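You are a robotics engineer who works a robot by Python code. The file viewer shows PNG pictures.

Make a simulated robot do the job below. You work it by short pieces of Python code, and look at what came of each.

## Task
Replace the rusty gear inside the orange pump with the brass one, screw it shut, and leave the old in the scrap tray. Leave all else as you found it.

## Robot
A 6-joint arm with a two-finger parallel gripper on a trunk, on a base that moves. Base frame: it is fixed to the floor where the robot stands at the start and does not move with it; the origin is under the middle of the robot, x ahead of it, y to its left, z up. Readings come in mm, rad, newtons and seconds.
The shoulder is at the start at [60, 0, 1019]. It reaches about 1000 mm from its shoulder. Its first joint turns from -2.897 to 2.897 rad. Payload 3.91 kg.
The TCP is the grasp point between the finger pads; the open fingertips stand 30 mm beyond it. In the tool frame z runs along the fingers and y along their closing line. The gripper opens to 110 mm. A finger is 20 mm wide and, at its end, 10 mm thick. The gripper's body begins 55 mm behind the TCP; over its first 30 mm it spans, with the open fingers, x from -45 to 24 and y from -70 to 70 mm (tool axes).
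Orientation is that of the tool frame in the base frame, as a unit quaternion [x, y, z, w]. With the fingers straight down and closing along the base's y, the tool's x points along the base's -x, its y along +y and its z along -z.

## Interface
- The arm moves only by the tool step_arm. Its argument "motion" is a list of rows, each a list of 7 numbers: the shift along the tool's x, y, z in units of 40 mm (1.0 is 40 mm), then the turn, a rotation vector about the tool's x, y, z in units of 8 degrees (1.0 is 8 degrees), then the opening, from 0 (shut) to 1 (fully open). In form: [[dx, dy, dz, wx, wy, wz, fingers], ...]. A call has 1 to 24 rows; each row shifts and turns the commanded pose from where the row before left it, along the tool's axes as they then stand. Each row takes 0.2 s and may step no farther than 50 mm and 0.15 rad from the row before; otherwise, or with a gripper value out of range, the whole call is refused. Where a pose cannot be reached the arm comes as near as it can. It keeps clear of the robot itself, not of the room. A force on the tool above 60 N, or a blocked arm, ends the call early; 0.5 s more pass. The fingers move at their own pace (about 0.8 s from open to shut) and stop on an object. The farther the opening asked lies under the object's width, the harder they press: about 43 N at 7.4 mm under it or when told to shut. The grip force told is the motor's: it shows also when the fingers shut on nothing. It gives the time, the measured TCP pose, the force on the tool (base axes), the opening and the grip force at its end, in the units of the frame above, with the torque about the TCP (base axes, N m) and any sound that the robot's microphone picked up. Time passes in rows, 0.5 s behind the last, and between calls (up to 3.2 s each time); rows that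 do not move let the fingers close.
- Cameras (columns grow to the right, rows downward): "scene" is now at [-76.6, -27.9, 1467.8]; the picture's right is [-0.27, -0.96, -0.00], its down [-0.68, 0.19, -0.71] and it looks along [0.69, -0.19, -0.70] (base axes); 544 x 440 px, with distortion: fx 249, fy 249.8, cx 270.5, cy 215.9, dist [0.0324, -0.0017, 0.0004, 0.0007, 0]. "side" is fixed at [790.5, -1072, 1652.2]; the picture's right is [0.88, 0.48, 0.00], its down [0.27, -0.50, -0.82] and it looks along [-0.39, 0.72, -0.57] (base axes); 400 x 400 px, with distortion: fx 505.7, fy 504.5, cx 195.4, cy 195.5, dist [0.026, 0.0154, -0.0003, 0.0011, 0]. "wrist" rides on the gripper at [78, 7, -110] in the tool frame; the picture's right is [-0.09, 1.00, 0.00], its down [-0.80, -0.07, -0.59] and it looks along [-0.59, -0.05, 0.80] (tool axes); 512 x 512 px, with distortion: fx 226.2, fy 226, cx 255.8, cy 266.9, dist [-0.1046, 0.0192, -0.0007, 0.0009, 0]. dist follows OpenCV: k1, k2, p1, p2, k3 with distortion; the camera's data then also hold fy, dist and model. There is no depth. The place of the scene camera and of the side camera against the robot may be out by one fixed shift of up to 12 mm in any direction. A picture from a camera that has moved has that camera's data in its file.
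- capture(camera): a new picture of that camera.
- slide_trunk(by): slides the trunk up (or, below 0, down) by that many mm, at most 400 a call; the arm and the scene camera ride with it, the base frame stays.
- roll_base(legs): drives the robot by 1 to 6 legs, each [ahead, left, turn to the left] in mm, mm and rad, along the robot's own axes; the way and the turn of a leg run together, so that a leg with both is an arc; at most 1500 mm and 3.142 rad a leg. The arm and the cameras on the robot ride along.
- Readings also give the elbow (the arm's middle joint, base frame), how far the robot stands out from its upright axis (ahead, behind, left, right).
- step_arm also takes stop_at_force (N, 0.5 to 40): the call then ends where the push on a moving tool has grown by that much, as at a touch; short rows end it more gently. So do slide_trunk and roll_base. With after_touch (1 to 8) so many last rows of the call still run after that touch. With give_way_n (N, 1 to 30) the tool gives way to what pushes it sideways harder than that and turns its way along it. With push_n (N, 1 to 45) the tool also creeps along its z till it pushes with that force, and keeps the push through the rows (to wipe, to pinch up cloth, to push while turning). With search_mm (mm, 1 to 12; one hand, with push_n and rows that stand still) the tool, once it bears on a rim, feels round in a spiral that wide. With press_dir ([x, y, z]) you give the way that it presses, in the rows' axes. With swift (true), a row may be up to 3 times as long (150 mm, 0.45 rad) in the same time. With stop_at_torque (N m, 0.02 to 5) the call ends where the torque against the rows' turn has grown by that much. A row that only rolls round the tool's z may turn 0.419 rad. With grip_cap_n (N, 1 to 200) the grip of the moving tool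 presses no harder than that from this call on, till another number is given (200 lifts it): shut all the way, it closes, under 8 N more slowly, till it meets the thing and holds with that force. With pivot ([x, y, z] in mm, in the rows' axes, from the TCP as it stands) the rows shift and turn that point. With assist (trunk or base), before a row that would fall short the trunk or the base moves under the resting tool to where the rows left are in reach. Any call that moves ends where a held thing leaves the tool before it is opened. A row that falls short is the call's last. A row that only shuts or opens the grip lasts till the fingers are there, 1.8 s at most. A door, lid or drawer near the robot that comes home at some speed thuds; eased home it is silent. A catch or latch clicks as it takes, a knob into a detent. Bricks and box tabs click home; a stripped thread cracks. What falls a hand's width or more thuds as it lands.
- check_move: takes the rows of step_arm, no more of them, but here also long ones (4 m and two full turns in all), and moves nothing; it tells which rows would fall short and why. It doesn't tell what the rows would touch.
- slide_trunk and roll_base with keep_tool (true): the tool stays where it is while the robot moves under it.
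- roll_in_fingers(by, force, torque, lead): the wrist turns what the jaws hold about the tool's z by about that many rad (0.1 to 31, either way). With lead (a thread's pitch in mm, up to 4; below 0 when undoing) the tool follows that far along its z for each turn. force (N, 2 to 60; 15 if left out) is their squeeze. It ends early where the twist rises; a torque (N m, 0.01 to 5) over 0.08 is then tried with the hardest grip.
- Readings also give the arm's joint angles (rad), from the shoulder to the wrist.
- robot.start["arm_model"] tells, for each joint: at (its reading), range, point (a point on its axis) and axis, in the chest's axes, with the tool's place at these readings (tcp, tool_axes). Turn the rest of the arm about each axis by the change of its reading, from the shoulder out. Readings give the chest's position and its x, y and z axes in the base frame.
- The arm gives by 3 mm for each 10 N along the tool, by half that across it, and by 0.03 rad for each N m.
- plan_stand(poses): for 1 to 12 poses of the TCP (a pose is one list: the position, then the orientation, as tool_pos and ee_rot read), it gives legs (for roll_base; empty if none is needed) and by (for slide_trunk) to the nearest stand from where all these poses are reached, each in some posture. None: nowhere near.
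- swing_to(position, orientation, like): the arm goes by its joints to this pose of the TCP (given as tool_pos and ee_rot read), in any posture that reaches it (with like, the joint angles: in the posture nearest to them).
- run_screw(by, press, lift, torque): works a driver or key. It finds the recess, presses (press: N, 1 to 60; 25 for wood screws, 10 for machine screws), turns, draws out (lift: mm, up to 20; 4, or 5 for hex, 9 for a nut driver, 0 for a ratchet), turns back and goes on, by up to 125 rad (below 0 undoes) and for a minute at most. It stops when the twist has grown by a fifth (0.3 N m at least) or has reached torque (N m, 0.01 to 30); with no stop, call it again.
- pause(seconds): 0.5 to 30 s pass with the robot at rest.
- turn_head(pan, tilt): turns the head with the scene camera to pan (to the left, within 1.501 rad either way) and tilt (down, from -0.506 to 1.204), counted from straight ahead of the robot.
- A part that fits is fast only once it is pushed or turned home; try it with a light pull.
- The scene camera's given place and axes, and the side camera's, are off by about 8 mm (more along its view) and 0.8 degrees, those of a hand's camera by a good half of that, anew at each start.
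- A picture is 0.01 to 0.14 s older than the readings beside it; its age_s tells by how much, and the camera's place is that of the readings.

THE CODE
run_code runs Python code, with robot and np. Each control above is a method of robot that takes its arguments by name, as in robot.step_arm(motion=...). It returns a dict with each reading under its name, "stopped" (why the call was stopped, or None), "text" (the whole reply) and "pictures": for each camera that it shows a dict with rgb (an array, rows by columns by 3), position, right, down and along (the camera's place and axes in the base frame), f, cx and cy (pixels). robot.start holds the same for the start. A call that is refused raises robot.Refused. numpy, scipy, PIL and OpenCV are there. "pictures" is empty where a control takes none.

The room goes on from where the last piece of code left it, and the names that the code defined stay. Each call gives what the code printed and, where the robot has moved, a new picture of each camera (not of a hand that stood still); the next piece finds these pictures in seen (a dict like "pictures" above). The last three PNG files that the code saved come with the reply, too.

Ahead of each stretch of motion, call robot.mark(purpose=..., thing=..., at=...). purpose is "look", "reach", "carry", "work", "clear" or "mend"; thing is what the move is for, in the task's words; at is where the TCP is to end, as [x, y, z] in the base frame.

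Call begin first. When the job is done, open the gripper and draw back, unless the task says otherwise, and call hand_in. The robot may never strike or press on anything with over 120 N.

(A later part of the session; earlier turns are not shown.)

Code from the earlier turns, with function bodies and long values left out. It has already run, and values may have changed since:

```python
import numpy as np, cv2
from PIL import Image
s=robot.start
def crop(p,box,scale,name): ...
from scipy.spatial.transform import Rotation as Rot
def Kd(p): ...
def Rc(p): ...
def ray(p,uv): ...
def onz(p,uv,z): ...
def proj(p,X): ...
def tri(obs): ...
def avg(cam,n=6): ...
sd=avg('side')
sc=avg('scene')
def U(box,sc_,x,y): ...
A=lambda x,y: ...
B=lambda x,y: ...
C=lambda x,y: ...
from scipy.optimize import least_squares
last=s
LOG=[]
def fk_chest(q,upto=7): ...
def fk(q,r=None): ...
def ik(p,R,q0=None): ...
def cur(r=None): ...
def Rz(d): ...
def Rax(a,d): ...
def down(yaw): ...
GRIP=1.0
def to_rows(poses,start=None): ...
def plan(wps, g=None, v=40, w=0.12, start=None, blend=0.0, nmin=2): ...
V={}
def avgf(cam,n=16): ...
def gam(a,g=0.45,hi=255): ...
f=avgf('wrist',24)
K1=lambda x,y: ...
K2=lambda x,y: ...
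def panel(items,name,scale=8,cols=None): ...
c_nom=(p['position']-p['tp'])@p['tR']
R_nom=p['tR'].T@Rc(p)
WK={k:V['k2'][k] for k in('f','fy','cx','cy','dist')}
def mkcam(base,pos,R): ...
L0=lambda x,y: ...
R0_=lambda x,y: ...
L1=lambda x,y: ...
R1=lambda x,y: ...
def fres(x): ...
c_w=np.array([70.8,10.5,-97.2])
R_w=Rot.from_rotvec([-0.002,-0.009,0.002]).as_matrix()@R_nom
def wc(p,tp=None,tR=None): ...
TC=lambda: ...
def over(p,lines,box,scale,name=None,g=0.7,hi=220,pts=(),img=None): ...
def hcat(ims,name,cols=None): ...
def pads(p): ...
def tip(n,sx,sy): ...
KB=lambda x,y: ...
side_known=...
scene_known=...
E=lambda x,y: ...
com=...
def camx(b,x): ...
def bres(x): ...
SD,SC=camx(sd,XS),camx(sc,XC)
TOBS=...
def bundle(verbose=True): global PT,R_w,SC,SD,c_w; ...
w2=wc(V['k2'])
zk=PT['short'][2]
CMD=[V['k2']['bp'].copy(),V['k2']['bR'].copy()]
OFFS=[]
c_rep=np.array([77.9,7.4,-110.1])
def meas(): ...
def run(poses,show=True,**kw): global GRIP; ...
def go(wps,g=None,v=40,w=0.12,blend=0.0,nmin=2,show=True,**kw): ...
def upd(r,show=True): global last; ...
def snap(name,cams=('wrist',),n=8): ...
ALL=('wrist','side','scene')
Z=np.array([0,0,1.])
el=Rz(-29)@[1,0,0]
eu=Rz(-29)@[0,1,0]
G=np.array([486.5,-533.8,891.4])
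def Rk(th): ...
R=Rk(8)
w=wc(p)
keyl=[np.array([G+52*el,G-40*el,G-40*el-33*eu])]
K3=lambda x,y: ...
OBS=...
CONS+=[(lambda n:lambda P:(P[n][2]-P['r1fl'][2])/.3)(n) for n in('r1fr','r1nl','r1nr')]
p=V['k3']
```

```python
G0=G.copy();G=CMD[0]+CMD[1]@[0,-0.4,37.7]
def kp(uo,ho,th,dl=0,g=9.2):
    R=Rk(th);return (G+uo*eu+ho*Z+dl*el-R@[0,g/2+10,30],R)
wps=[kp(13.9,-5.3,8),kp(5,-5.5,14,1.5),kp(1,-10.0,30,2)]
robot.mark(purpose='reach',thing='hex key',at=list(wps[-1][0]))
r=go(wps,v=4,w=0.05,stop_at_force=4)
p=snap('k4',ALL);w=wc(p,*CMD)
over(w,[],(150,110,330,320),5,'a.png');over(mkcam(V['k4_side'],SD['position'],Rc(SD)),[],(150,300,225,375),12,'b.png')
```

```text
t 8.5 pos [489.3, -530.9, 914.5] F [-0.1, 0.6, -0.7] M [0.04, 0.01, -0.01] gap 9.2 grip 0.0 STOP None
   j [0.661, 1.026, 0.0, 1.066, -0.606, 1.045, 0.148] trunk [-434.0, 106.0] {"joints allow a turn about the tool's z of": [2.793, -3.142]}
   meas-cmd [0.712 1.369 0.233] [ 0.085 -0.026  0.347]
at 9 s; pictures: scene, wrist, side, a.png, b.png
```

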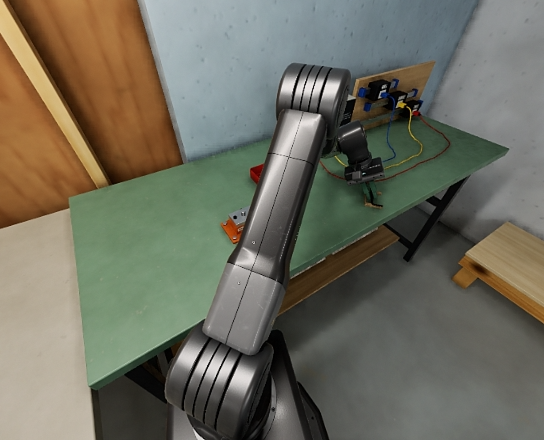

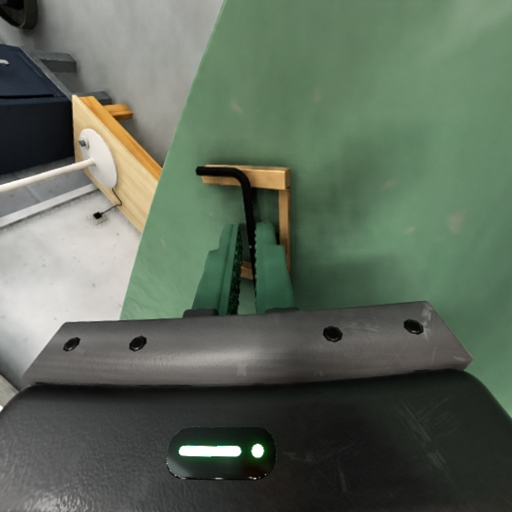

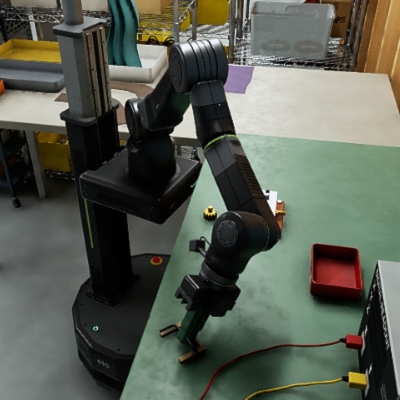

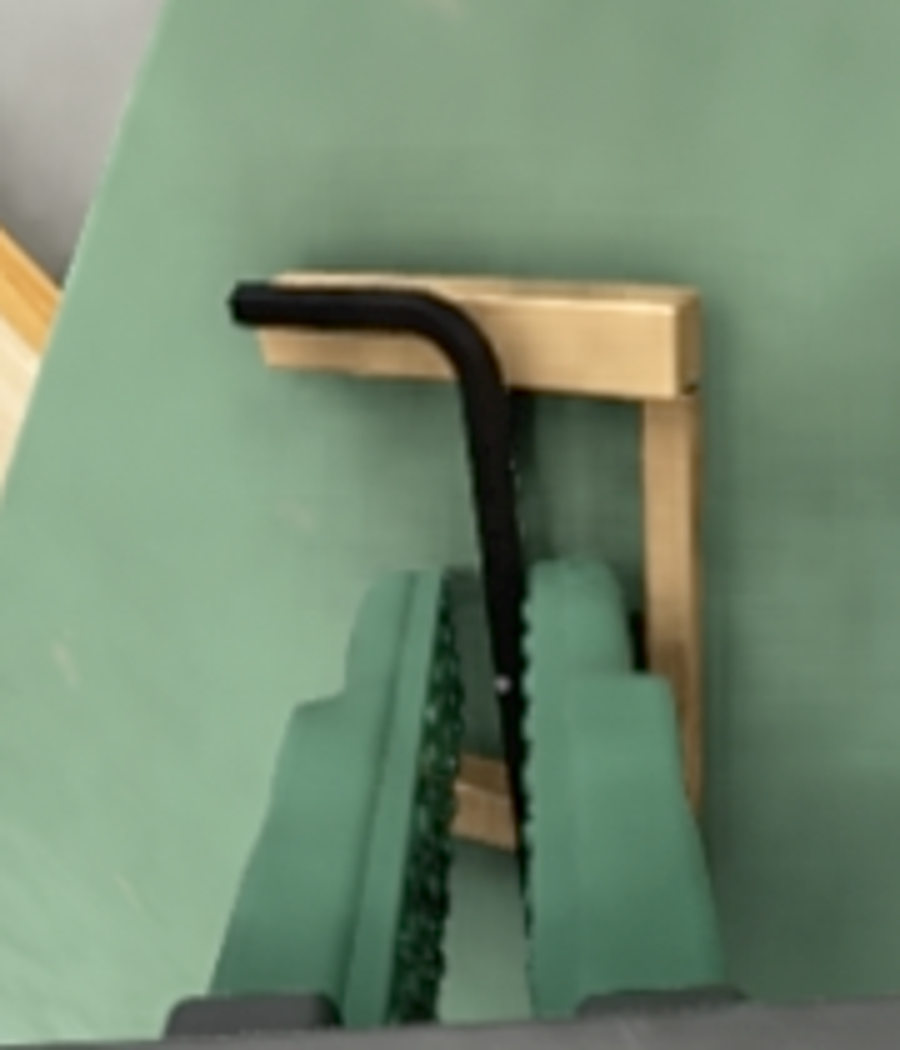

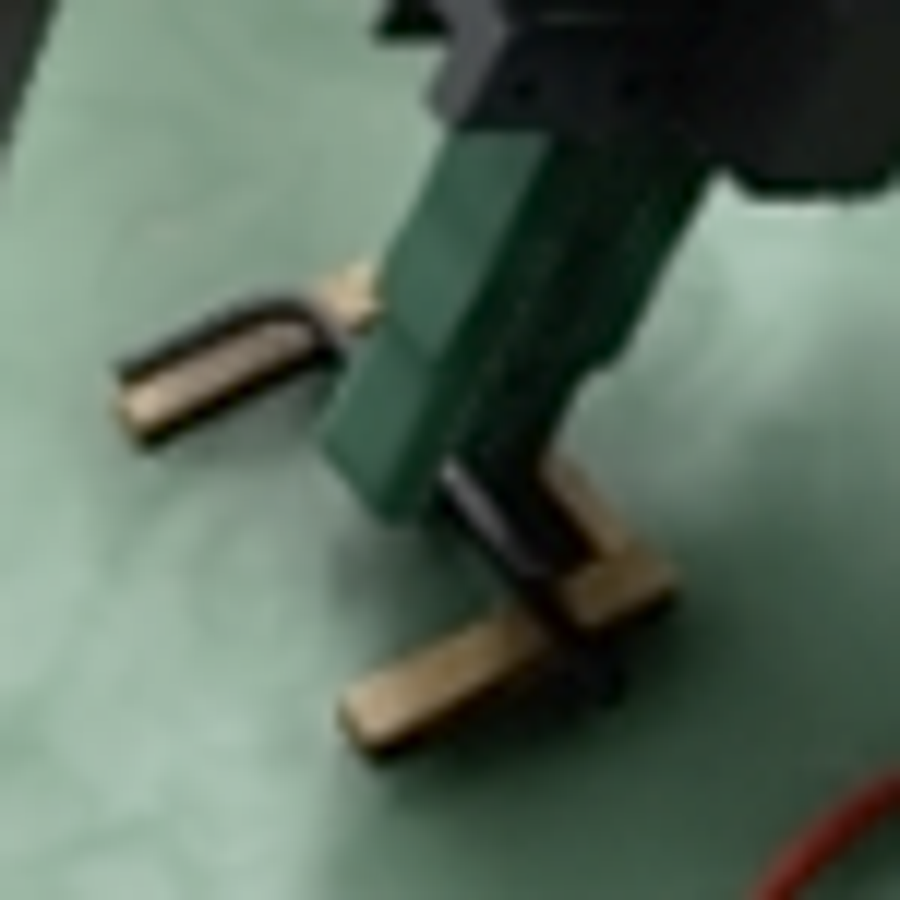

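```python
K4=lambda x,y:U((150,110),5,x,y)
OBS+=[('r1fl','k4',K4(266,365)),('r1fr','k4',K4(677,400)),('r1nr','k4',K4(678,307))]
pb=CMD[0].copy()
r=go((CMD[0]-4*Z,CMD[1]),v=0.8,stop_at_force=3)
print(CMD[0]-pb)
p=snap('k5',ALL);w=wc(p,*CMD)
over(w,[],(180,150,310,300),7,'a.png')
```

```text
t 9.7 pos [490.4, -532.8, 912.0] F [0.0, 0.6, 0.4] M [0.01, -0.02, 0.02] gap 9.2 grip 0.1 STOP stopped in row 4: the force on the tool changed by as much as was asked; the commanded pose now lies on the row's line, as far along as the tool got
   j [0.663, 1.03, 0.0, 1.063, -0.604, 1.045, 0.147] trunk [-434.0, 106.0] {"joints allow a turn about the tool's z of": [2.793, -3.142], 'stopped in row 4': "the force on the tool changed by as much as was asked; the commanded pose now lies on the row's line, as far along as the tool got"}
   meas [ 490.333 -532.541  913.041]
[ 0.628 -0.397 -1.993]
at 10 s; pictures: scene, wrist, side, a.png
```

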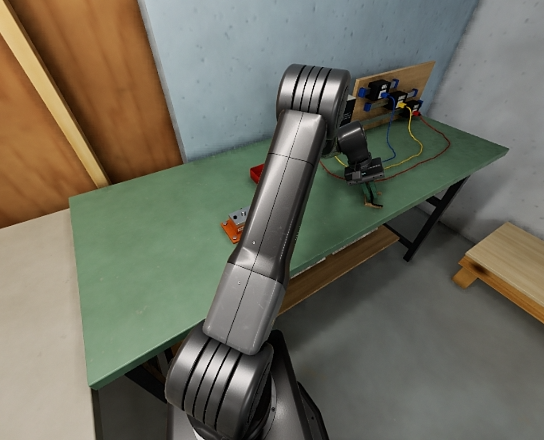

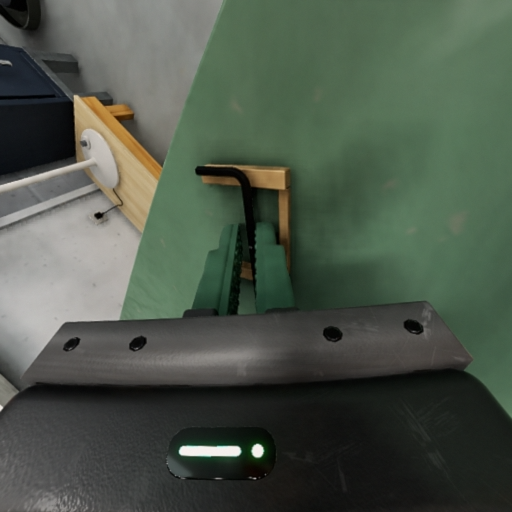

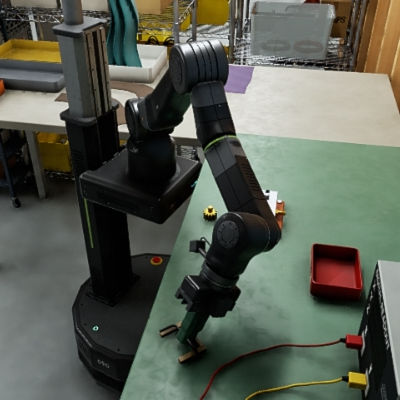

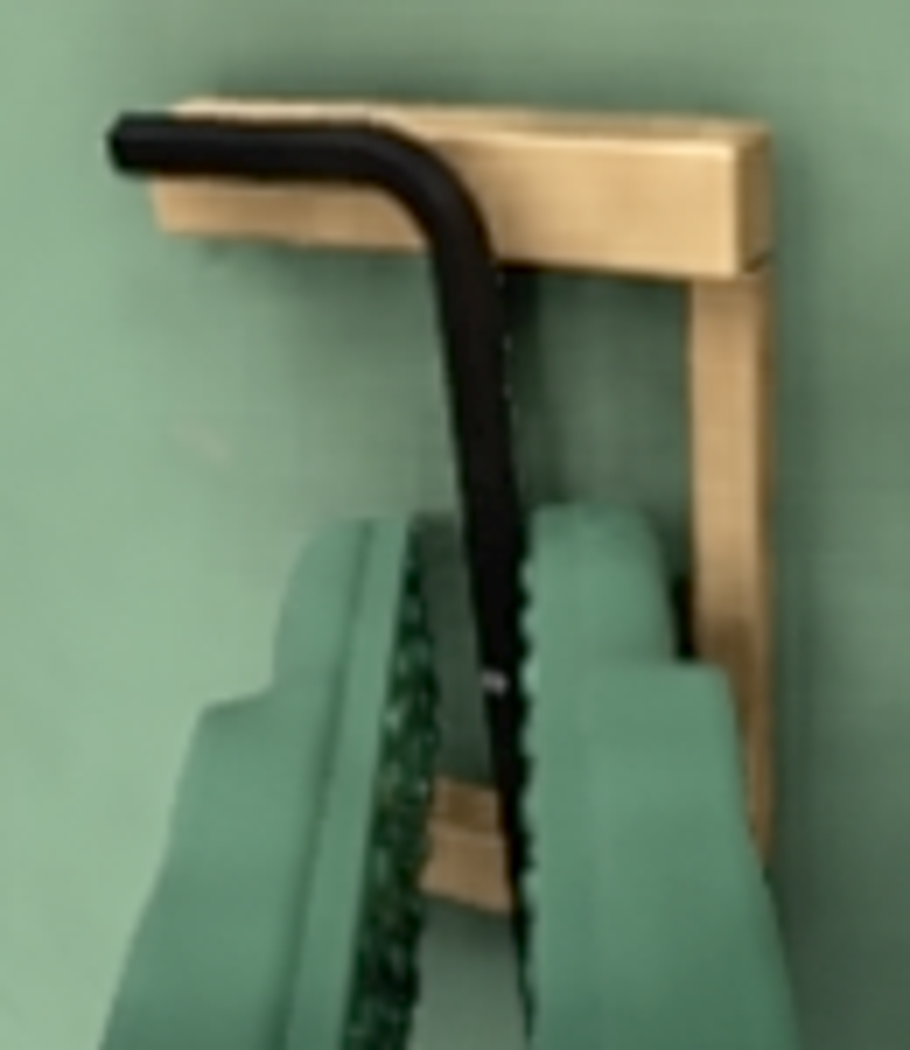

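```python
def shift_px(a,b,box):
    x0,y0,x1,y1=box;A_=cv2.cvtColor(a['rgb'],cv2.COLOR_RGB2GRAY).astype(np.float32);B_=cv2.cvtColor(b['rgb'],cv2.COLOR_RGB2GRAY).astype(np.float32)
    W=np.array([[1,0,x0],[0,1,y0]],np.float32)
    cc,W=cv2.findTransformECC(A_[y0:y1,x0:x1],B_,W,cv2.MOTION_TRANSLATION,(3,200,1e-6),None,3);return W[:,2]-[x0,y0],cc
d,cc=shift_px(V['k4'],V['k5'],(262,160,300,200));print(d,cc)
wa=wc(V['k4'],*V['k4']['cmd']);j=proj(wa,PT['r1fr']+Z)[0]-proj(wa,PT['r1fr'])[0];dz=d@j/(j@j);print(j,dz)
CMD[:]=[pb-dz*Z,V['k4']['cmd'][1]]
pp=CMD[0]+CMD[1]@[0,1.7,0]
r=run([(pp,CMD[1],0.0)]*4)
KEY_PICK=(CMD[0].copy(),CMD[1].copy())
p=snap('k6',ALL);w=wc(p,*CMD)
over(w,[],(180,150,310,300),7,'a.png')
```

```text
[ 0.053 -0.091] 0.9987385921726708
[-0.803  0.617] -0.09627215070988288
t 10.6 pos [491.8, -531.8, 912.0] F [-0.8, -0.8, 1.9] M [0.0, 0.03, 0.02] gap 4.1 grip 43.4 STOP None
   j [0.658, 1.031, 0.0, 1.066, -0.616, 1.044, 0.161] trunk [-434.0, 106.0] {'mean force': [-0.26, -0.49, 2.21], "joints allow a turn about the tool's z of": [2.793, -3.142]}
   meas-cmd [ 1.111 -1.029 -1.511] [-0.338  0.228  0.428]
at 11 s; pictures: scene, wrist, side, a.png
```

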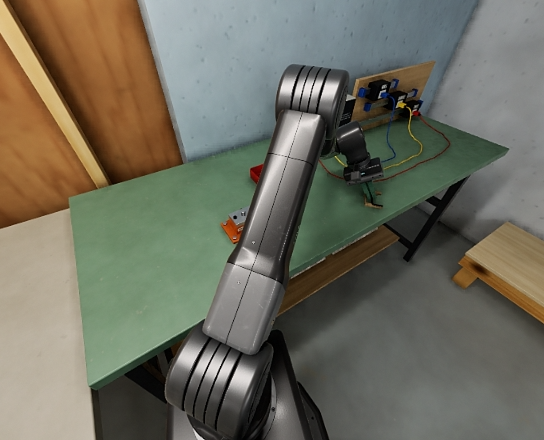

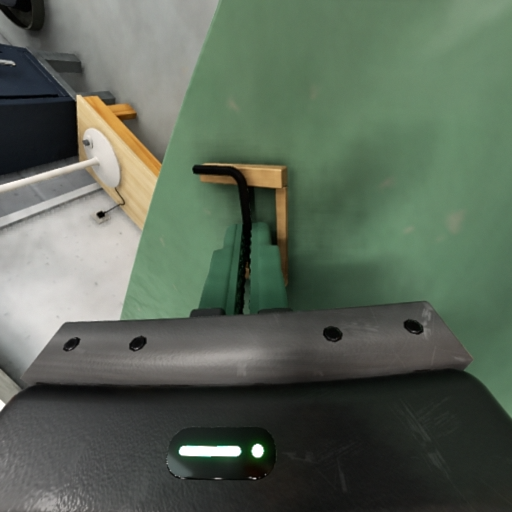

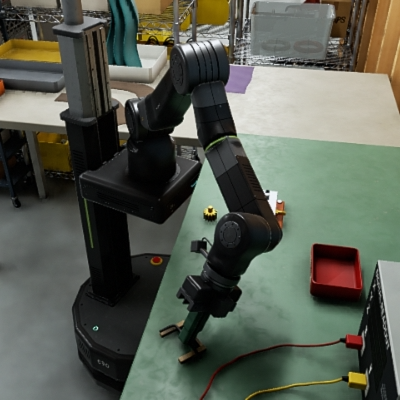

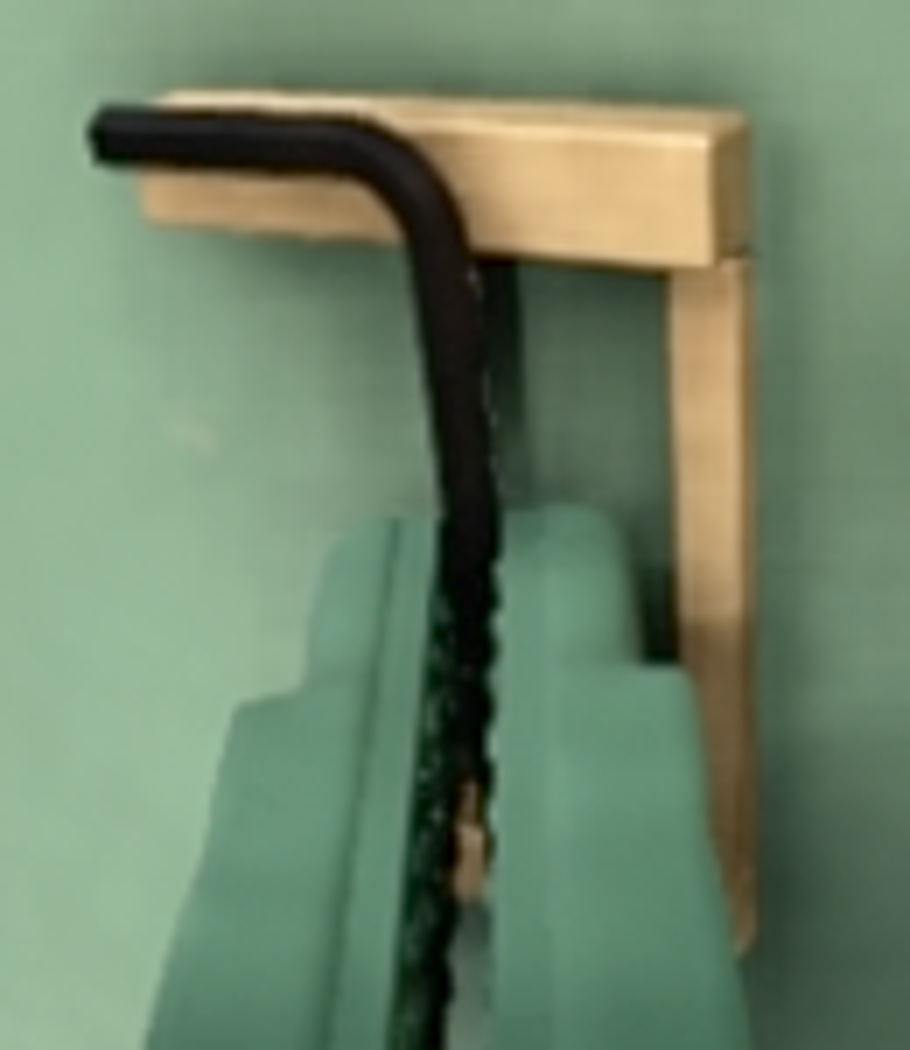

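```python
def Ru(phi,th=30):
    c,s_=np.cos(np.radians(phi)),np.sin(np.radians(phi));t=np.radians(th)
    z=np.array([np.cos(t)*c,np.cos(t)*s_,-np.sin(t)]);x=np.array([-s_,c,0]);return np.array([x,np.cross(z,x),z]).T
TIP=np.array([40,-28.6,42.])
S2=PT['s2']+[0,0,2.5];S1=onz(SD,C(697,362),PT['s2'][2])+[0,0,2.5];print(S1,S2,np.linalg.norm(S1-S2))
for S in(S1,S2):
    q=[0.5,0.6,0,1.5,1.0,1.3,-0.5]
    for phi in range(150,-31,-20):
        R=Ru(phi);q,e=ik(S-R@TIP,R,q);pts=fk(q)[2];print(phi,q,round(e,1),pts[5].round(),pts[3].round())
for n,g_ in(('gear',C(155,425)),):print(onz(SD,g_,881+8))
def affine_px(a,b,box):
    x0,y0,x1,y1=box;A_=cv2.cvtColor(a['rgb'],cv2.COLOR_RGB2GRAY).astype(np.float32);B_=cv2.cvtColor(b['rgb'],cv2.COLOR_RGB2GRAY).astype(np.float32)
    W=np.array([[1,0,x0],[0,1,y0]],np.float32)
    return cv2.findTransformECC(A_[y0:y1,x0:x1],B_,W,cv2.MOTION_AFFINE,(3,200,1e-6),None,3)
print(affine_px(V['k4'],V['k5'],(190,155,300,215)),shift_px(V['k4'],V['k5'],(60,90,140,230)))
```

```text
[ 480.157 -154.363  936.95 ] [454.386 -71.939 936.95 ] 86.35867844143645
150 [ 0.242  0.954  0.     1.081  0.27   2.007 -1.284] 43.0 [ 642. -208. 1085.] [ 374.  -77. 1307.]
130 [ 0.361  0.957  0.     1.031  0.501  2.007 -1.036] 27.2 [ 620. -272. 1085.] [ 363. -114. 1306.]
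110 [ 0.478  0.949  0.     1.018  0.692  1.975 -0.824] 0.0 [ 586. -328. 1085.] [ 346. -147. 1309.]
90 [ 0.581  0.875  0.     1.151  0.833  1.779 -0.698] 0.0 [ 520. -354. 1085.] [ 310. -164. 1332.]
70 [ 0.671  0.784  0.     1.321  0.965  1.551 -0.617] 0.0 [ 450. -356. 1085.] [ 272. -167. 1358.]
50 [ 0.741  0.683  0.     1.51   1.113  1.306 -0.573] 0.0 [ 383. -333. 1085.] [ 233. -157. 1383.]
30 [ 0.782  0.578  0.     1.703  1.302  1.05  -0.568] 0.0 [ 327. -289. 1085.] [ 198. -136. 1406.]
10 [ 0.785  0.479  0.     1.887  1.579  0.789 -0.63 ] 0.0 [ 291. -228. 1085.] [ 170. -109. 1423.]
-10 [ 0.751  0.406  0.     2.057  2.062  0.565 -0.878] 0.0 [ 277. -159. 1085.] [ 152.  -85. 1433.]
-30 [ 0.668  0.393  0.     2.241  2.862  0.548 -1.403] 7.0 [ 284.  -96. 1087.] [ 154.  -73. 1435.]
150 [ 0.127  0.903  0.     1.169  0.382  2.007 -1.182] 16.0 [ 635. -134. 1085.] [ 366.  -39. 1323.]
130 [ 0.253  0.893  0.     1.153  0.58   1.979 -0.974] 0.0 [ 613. -199. 1085.] [ 355.  -76. 1327.]
110 [ 0.371  0.837  0.     1.243  0.739  1.827 -0.826] 0.0 [ 560. -246. 1085.] [ 328. -104. 1343.]
90 [ 0.478  0.761  0.     1.379  0.88   1.637 -0.725] 0.0 [ 494. -271. 1085.] [ 293. -120. 1364.]
70 [ 0.571  0.671  0.     1.543  1.025  1.422 -0.663] 0.0 [ 424. -273. 1085.] [ 253. -123. 1386.]
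50 [ 0.641  0.572  0.     1.724  1.195  1.194 -0.638] 0.0 [ 357. -251. 1085.] [ 214. -114. 1407.]
30 [ 0.679  0.469  0.     1.907  1.423  0.957 -0.66 ] 0.0 [ 302. -206. 1085.] [ 178.  -94. 1424.]
10 [ 0.673  0.376  0.     2.083  1.769  0.724 -0.777] 0.0 [ 265. -146. 1085.] [ 149.  -70. 1437.]
-10 [ 0.62   0.328  0.     2.264  2.398  0.585 -1.15 ] 0.0 [ 251.  -77. 1085.] [ 136.  -53. 1442.]
-30 [ 0.579  0.276  0.     2.38   2.862  0.554 -1.361] 37.7 [ 243.  -44. 1095.] [ 120.  -38. 1446.]
[ 351.466 -184.122  889.   ]
(0.9979860179746566, array([[  1.006,  -0.002, 189.546],
       [  0.001,   1.007, 154.581]], dtype=float32)) (array([1.319, 0.132]), 0.9969771376402166)
at 11 s; pictures: none, as the robot has not moved
```

```python
CMD[0]=CMD[0]+[0.6,-0.4,-0.8];CMD[1]=Rz(0.35)@CMD[1];KEY_PICK=(CMD[0].copy(),CMD[1].copy())
robot.mark(purpose='carry',thing='hex key to the near screw',at=list(S1-Ru(30)@TIP))
R=Ru(42,62)
r=go([(CMD[0]+35*Z,CMD[1]),(np.array([484,-400,1020.]),Ru(55,98)),(S1+[0,-12,30]-R@TIP,R)],v=35,w=0.12,blend=1.0)
p=snap('p1',ALL,n=12);w=wc(p,*CMD)
over(w,[],(60,60,360,330),4,'a.png',pts=[S1,S2,CMD[0]+CMD[1]@TIP])
```

```text
t 13.8 pos [514.1, -190.6, 1016.8] F [-0.2, -0.4, -0.3] M [-0.02, 0.03, -0.03] gap 4.1 grip 42.7 STOP None
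   j [0.464, 0.494, 0.0, 1.496, 0.532, 1.026, 0.122] trunk [-434.0, 106.0] {"joints allow a turn about the tool's z of": [2.793, -3.142]}
   meas-cmd [ 2.699  1.87  -0.439] [-0.104  0.014 -0.182]
at 14 s; pictures: scene, wrist, side, a.png
```

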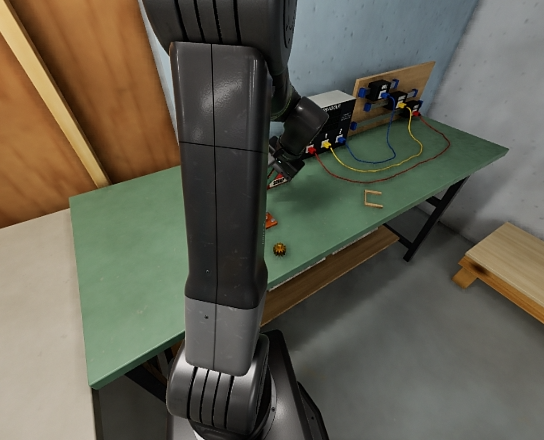

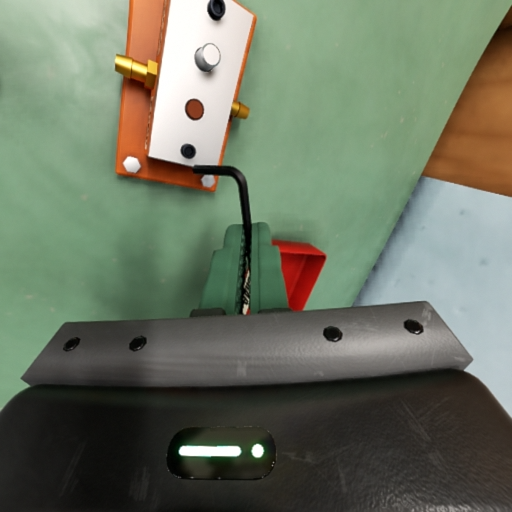

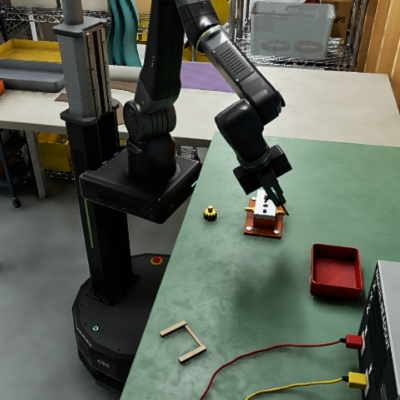

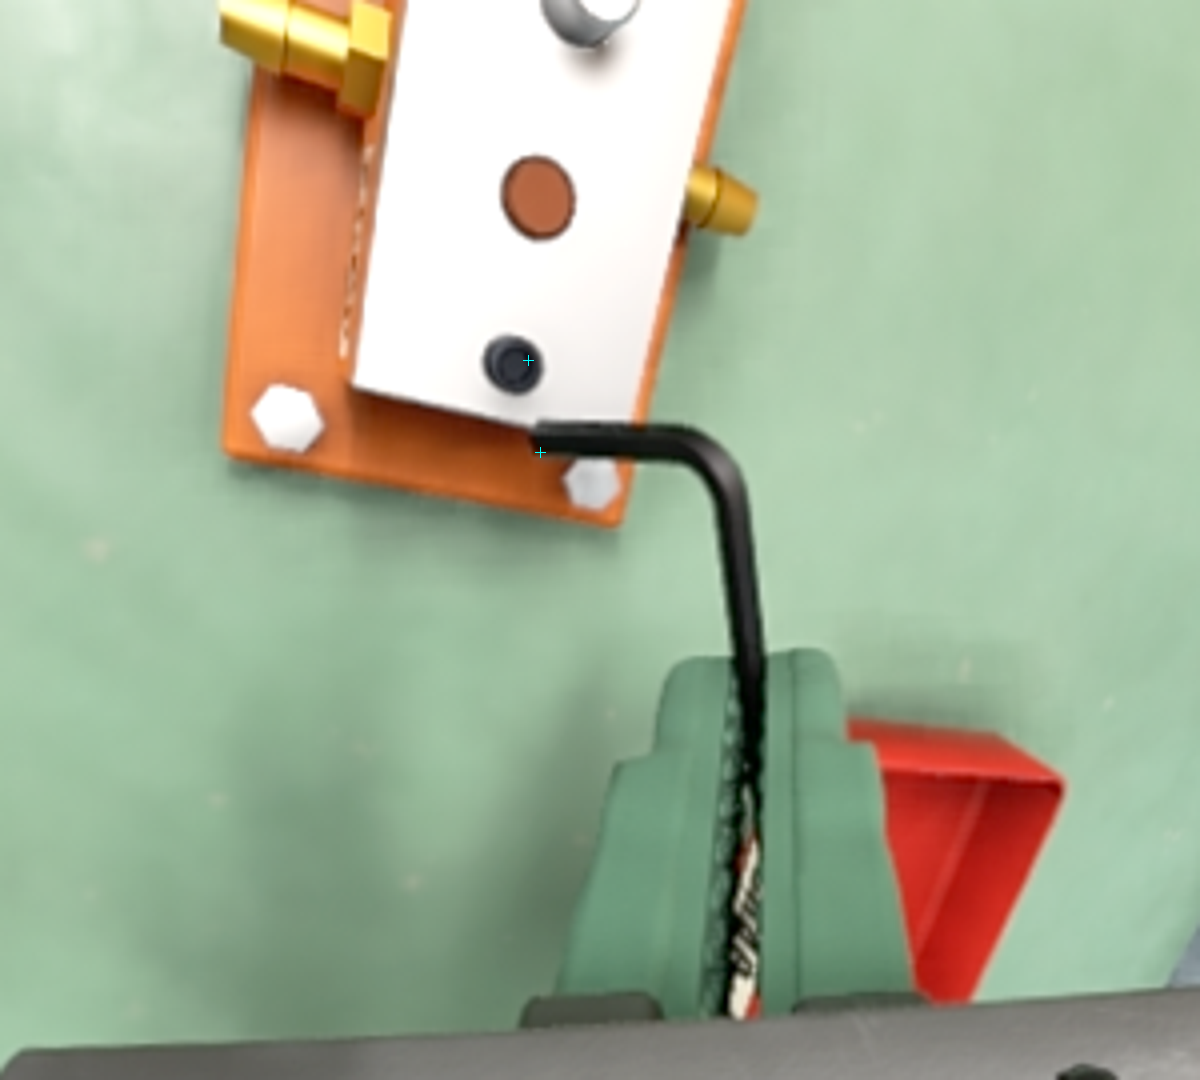

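```python
f1=avgf('wrist',32);V['p1']['f32']=f1
def rect(cam,img,c,half,res,n=Z,ex=np.array([1.,0,0])):
    # top view on plane through c: right=+x, up=+y
    m=int(2*half*res);t=(np.arange(m)+.5)/res-half;X,Y=np.meshgrid(t,-t)
    P=c+X.reshape(-1,1)*ex+Y.reshape(-1,1)*np.cross(n,ex);uv=fproj(cam,P).reshape(m,m,2).astype(np.float32)
    return cv2.remap(np.asarray(img,np.float32),uv[...,0],uv[...,1],cv2.INTER_CUBIC)
def fproj(p,X):
    Xc=(np.asarray(X,float)-p['position'])@Rc(p);x=Xc[...,0]/Xc[...,2];y=Xc[...,1]/Xc[...,2];k1,k2,p1,p2,k3=p['dist'];r2=x*x+y*y;k=1+k1*r2+k2*r2*r2
    return np.stack([p['f']*(x*k+2*p1*x*y+p2*(r2+2*x*x))+p['cx'],p['fy']*(y*k+p1*(r2+2*y*y)+2*p2*x*y)+p['cy']],-1)
w=wc(V['p1'])
a=onz(w,(188.8,150.2),937);b=onz(w,(217.5,6.5),937);print(a,b)
hcat([Image.fromarray(gam(rect(w,f1,c,9,25),.8,110)) for c in(a,b)]+[over(w,[],bx,15,g=.8,hi=110,img=f1) for bx in((173,136,203,166),(201,0,231,30))],'a.png',2)
crop(V['p1'],(100,0,270,200),5.5,'b.png')
crop(gam(f1,.7,255),(185,150,270,240),12,'c.png')
```

```text
[ 481.347 -153.927  937.   ] [456.675 -74.941 937.   ]
at 14 s; pictures: a.png, b.png, c.png
```

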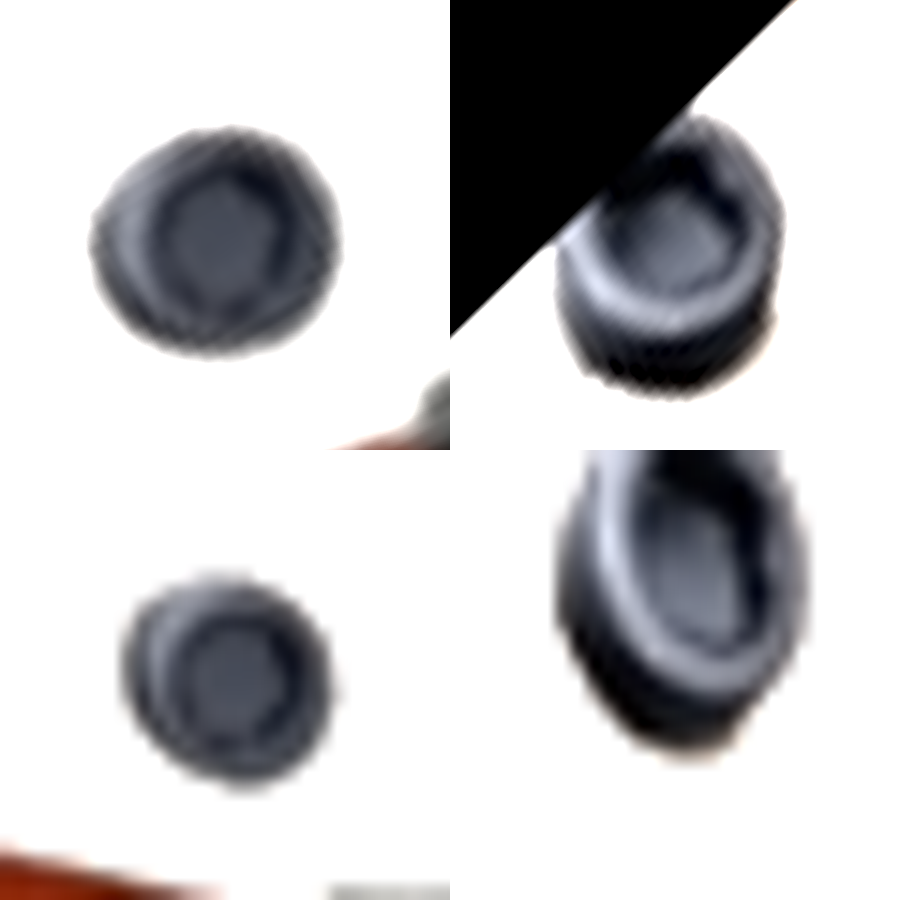

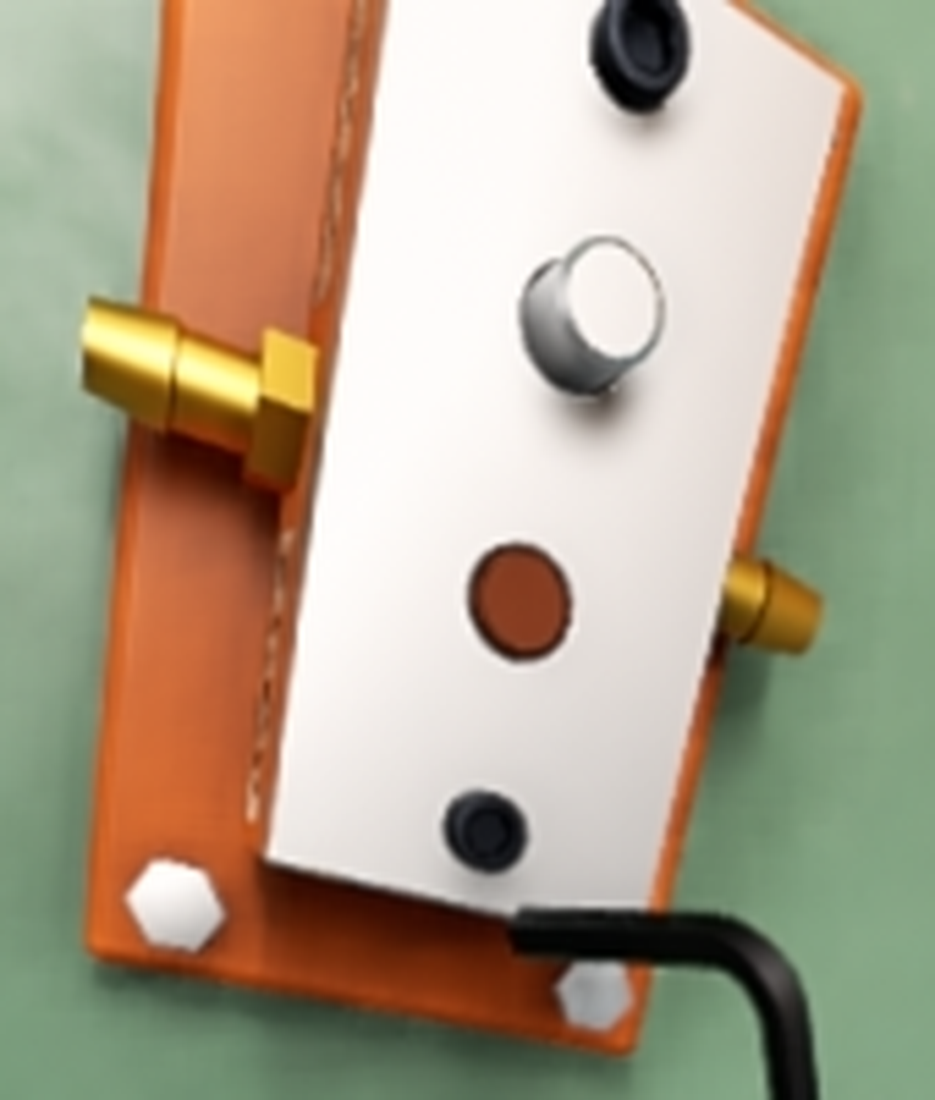

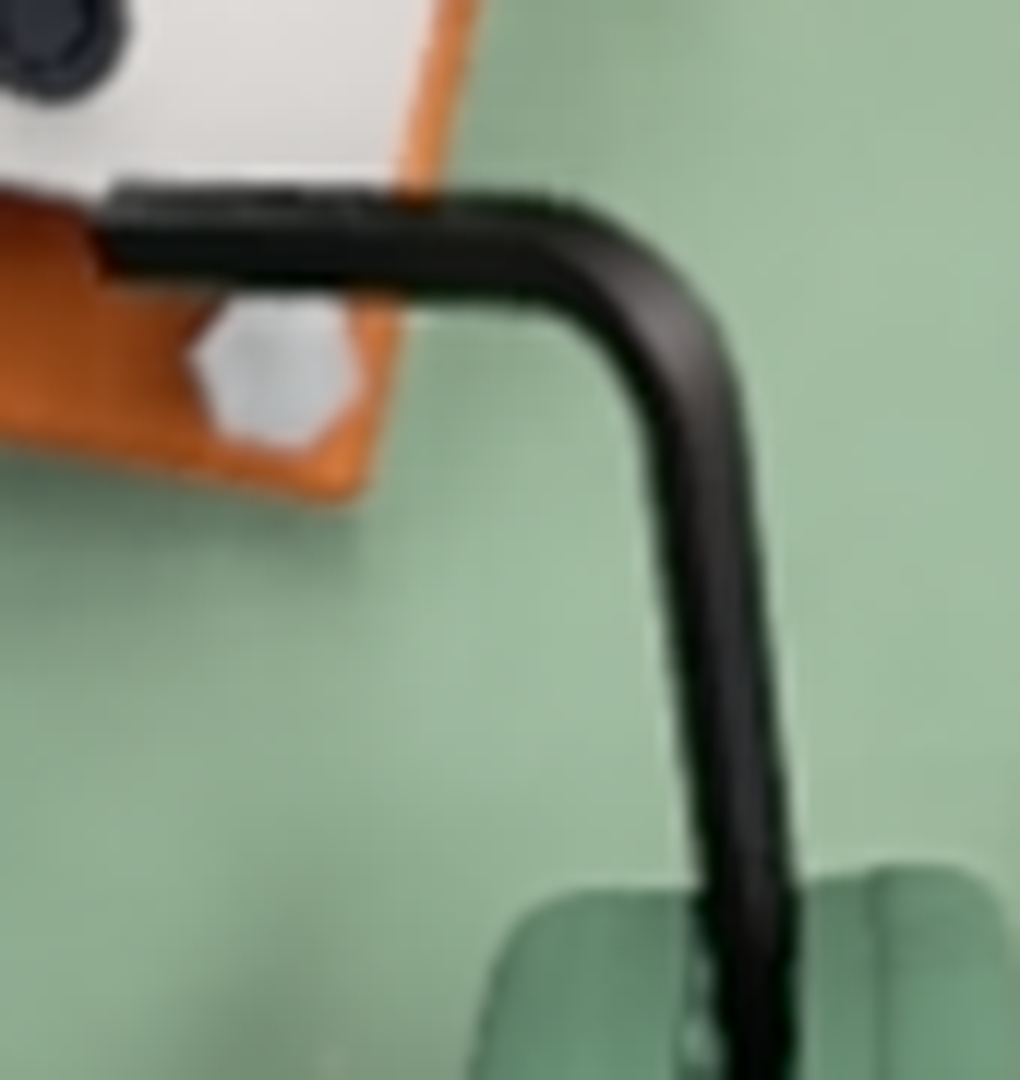

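```python
from scipy.ndimage import map_coordinates
from scipy.optimize import minimize
def samp(cam,gray,P):
    uv=fproj(cam,P);return map_coordinates(gray,[uv[...,1],uv[...,0]],order=3,mode='nearest')
def ring(c,r,n=120):
    t=np.arange(n)*2*np.pi/n;return c+r*np.c_[np.cos(t),np.sin(t),0*t],t
def hexang(cam,img,c,rs=(1.6,2.0,2.4,2.8,3.2)):
    g=np.clip(np.asarray(img,float).mean(2),0,90)
    for r_ in rs:
        P,t=ring(c,r_);v=samp(cam,g,P);h=(v*np.exp(6j*t)).mean();h1=(v*np.exp(1j*t)).mean()
        print(' r',r_,'mean',v.mean().round(1),'h6',abs(h).round(2),'bright at',(np.degrees(np.angle(h))/6%60).round(1),'h1',np.round(h1,1))
w=wc(V['p1'])
hexang(w,f1,a+[0,-.5,0]);print();hexang(w,f1,b+[-.2,0,0])
hcat([Image.fromarray(gam(rect(w,f1,c,5,50)-15,1,hi)) for c,hi in((a+[0,-.5,0],45),(b+[-.2,0,0],70))],'a.png')
def edgept(img,uv,nrm,half=3.0,w=None):
    # subpixel edge along normal nrm (pixels)
    t=np.linspace(-half,half,int(half*16)+1);im=np.asarray(img,float)
    v=np.array([map_coordinates(im[...,c],[uv[1]+t*nrm[1],uv[0]+t*nrm[0]],order=1,mode='nearest') for c in range(3)])
    from scipy.ndimage import gaussian_filter1d
    g=np.linalg.norm(gaussian_filter1d(v,5,axis=1,order=1),axis=0);i=np.argmax(g)
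    lo,hi=max(0,i-8),min(len(t),i+9);ww=np.clip(g[lo:hi]-.5*g[i],0,None);tt=(t[lo:hi]*ww).sum()/ww.sum()
    return np.array(uv)+tt*np.array(nrm),g[i]*8
def keygeom(O,l,sd_,Ls,af=5.0):
    n=np.cross(l,sd_);rc=af/np.sqrt(3);an=np.radians(np.arange(6)*60);secs=[]
    for t in (12,16,20,24,28): secs.append((O+t*l+rc*(np.outer(np.cos(an),sd_)+np.outer(np.sin(an),n)),l))
    for t in (11,15,19,23,27,30): secs.append((O+t*sd_+rc*(np.outer(np.cos(an),l)+np.outer(np.sin(an),n)),sd_))
    return secs,O+Ls*sd_+rc*(np.outer(np.cos(an),l)+np.outer(np.sin(an),n))
def keysil(cam,O,l,sd_,Ls):
    secs,end=keygeom(O,l,sd_,Ls);out=[]
    for P,d in secs:
        uv=fproj(cam,P);t=fproj(cam,P.mean(0)+d)-fproj(cam,P.mean(0));t/=np.linalg.norm(t);n=np.array([-t[1],t[0]])
        out+=[(uv[np.argmax(uv@n)],n),(uv[np.argmin(uv@n)],-n)]
    uv=fproj(cam,end);i=np.argsort(uv@t)[-2:];e=uv[i[0]]-uv[i[1]];n=np.array([-e[1],e[0]]);n*=np.sign(n@t)/np.linalg.norm(n)
    out+=[(uv[i].mean(0),n)];return out
def keytool(x):
    Rk_=Rot.from_rotvec(np.radians([x[3],x[4],x[5]])).as_matrix();return np.array(x[:3]),Rk_@[-1,0,0],Rk_@[0,-np.cos(np.pi/6),.5]
def fitkey(img,x0,sg,use=None):
    x=np.array(x0,float);cam=TC()
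    for it in range(3):
        ob=[edgept(img,uv,n,2.5) for uv,n in keysil(cam,*keytool(x),x[6])]
        wt=np.array([min(1,g/25)*(g>8) for _,g in ob]);wt[-1]*=2
        rf=lambda x:np.array([(e-uv)@n-x[7] for (uv,n),(e,g) in zip(keysil(cam,*keytool(x),x[6]),ob)])
        o=least_squares(lambda x:np.r_[rf(x)*wt/.2,(x-x0)/sg],x,loss='soft_l1');x=o.x
    O,l,sd_=keytool(x);print('key',x,'tip',O+x[6]*sd_,'rms',np.sqrt(np.mean((rf(x)*wt)**2)).round(2));return x
xk3=fitkey(V['k3']['rgb'],[41,-.4,37.7,22,0,0,32.5,0],[2,1,.3,.3,.3,2,2,.3])
xk2=fitkey(f,[35.5,3.9,70.3,30,0,1,32.5,0],[2,1,.3,.3,.3,2,2,.3])
for im in(V['k6']['rgb'],f1):
    xk=fitkey(im,[42.5,0,25.5,0,0,0,32.5,0],[2,.3,1,2,2,1,.3,.3])
    xk=fitkey(im,[42.5,0,25.5,0,0,0,32.5,0],[2,.3,.5,.3,.5,1,2,.3])
```

```text
r 1.6 mean 24.8 h6 0.34 bright at 18.5 h1 (-0.5-1.3j)
 r 2.0 mean 20.2 h6 0.5 bright at 19.1 h1 (-1.6-2.3j)
 r 2.4 mean 14.9 h6 0.49 bright at 19.1 h1 (-2.1-3j)
 r 2.8 mean 16.7 h6 0.37 bright at 12.9 h1 (-2.1-1.5j)
 r 3.2 mean 24.8 h6 0.31 bright at 9.6 h1 (-3.8-0.2j)

 r 1.6 mean 22.6 h6 0.22 bright at 52.2 h1 (5.2-10.9j)
 r 2.0 mean 19.3 h6 0.56 bright at 40.1 h1 (4-12.1j)
 r 2.4 mean 17.7 h6 0.78 bright at 37.3 h1 (2.1-10.7j)
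 r 2.8 mean 21.6 h6 0.91 bright at 40.3 h1 (-0.9-9.7j)
 r 3.2 mean 36.6 h6 1.46 bright at 45.2 h1 (-2.5-13j)
key [40.883  0.151 37.707 21.99   0.019  0.32  32.673 -0.171] tip [ 41.057 -32.203  42.261] rms 0.09
key [35.884  3.934 70.306 29.974  0.011  0.846 32.663 -0.107] tip [ 36.346 -28.726  70.322] rms 0.1
key [41.726  0.152 25.704 -0.071  0.527  0.017 32.507 -0.36 ] tip [ 41.884 -27.98   41.992] rms 0.12
key [41.801  0.202 25.565 -0.027  0.138  0.104 32.509 -0.371] tip [ 41.891 -27.944  41.832] rms 0.12
key [41.793  0.241 25.657  0.287  0.356  0.033 32.531 -0.302] tip [ 41.91  -28.013  41.781] rms 0.36
key [41.83   0.268 25.56  -0.007  0.045  0.063 32.713 -0.314] tip [ 41.874 -28.061  41.92 ] rms 0.34
at 14 s; pictures: a.png
```

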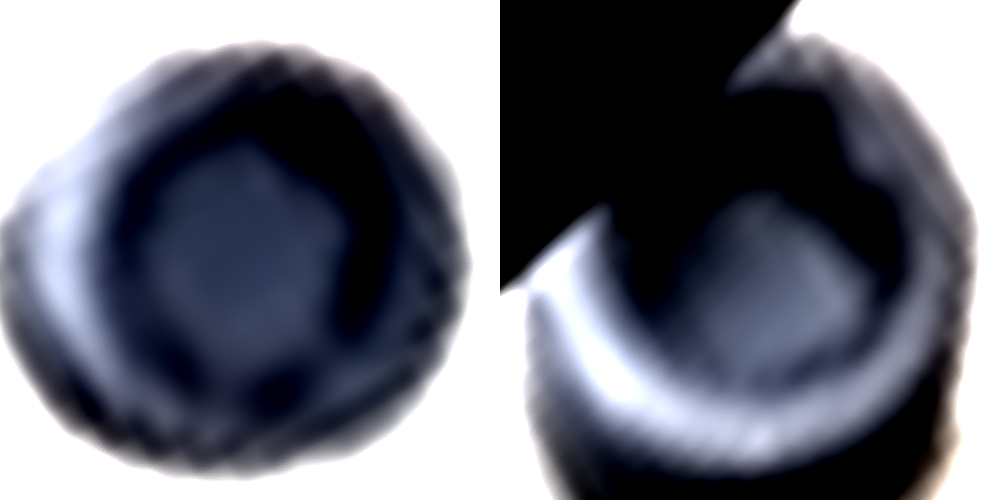

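```python
TIP=np.array([41.9,-28.0,41.9])
def sync(k=.6,kr=.5):
    mp,mR=meas();CMD[0]=CMD[0]+k*(mp-CMD[0]);CMD[1]=Rot.from_rotvec(kr*Rot.from_matrix(mR@CMD[1].T).as_rotvec()).as_matrix()@CMD[1]
sync(.7,.7)
S1=np.array([480.8,-154.6,937.]);R=Ru(49)
r=go((S1+8*Z-R@TIP,R),v=15,w=0.11)
p=snap('p2',ALL,n=16);w=wc(p)
over(w,[],(80,0,300,240),4.5,'a.png',pts=[S1,S2,p['tp']+p['tR']@TIP],g=.8,hi=255)
crop(V['p2_side'],(235,165,305,245),12,'b.png')
```

```text
t 15.5 pos [498.3, -199.1, 990.2] F [-0.6, 0.6, 1.0] M [0.03, 0.01, 0.0] gap 4.1 grip 42.8 STOP None
   j [0.744, 0.672, 0.0, 1.51, 1.119, 1.304, -0.557] trunk [-434.0, 106.0] {"joints allow a turn about the tool's z of": [3.491, -2.443]}
   meas-cmd [-0.    -0.2   -0.633] [0.378 0.064 0.152]
at 16 s; pictures: scene, wrist, side, a.png, b.png
```

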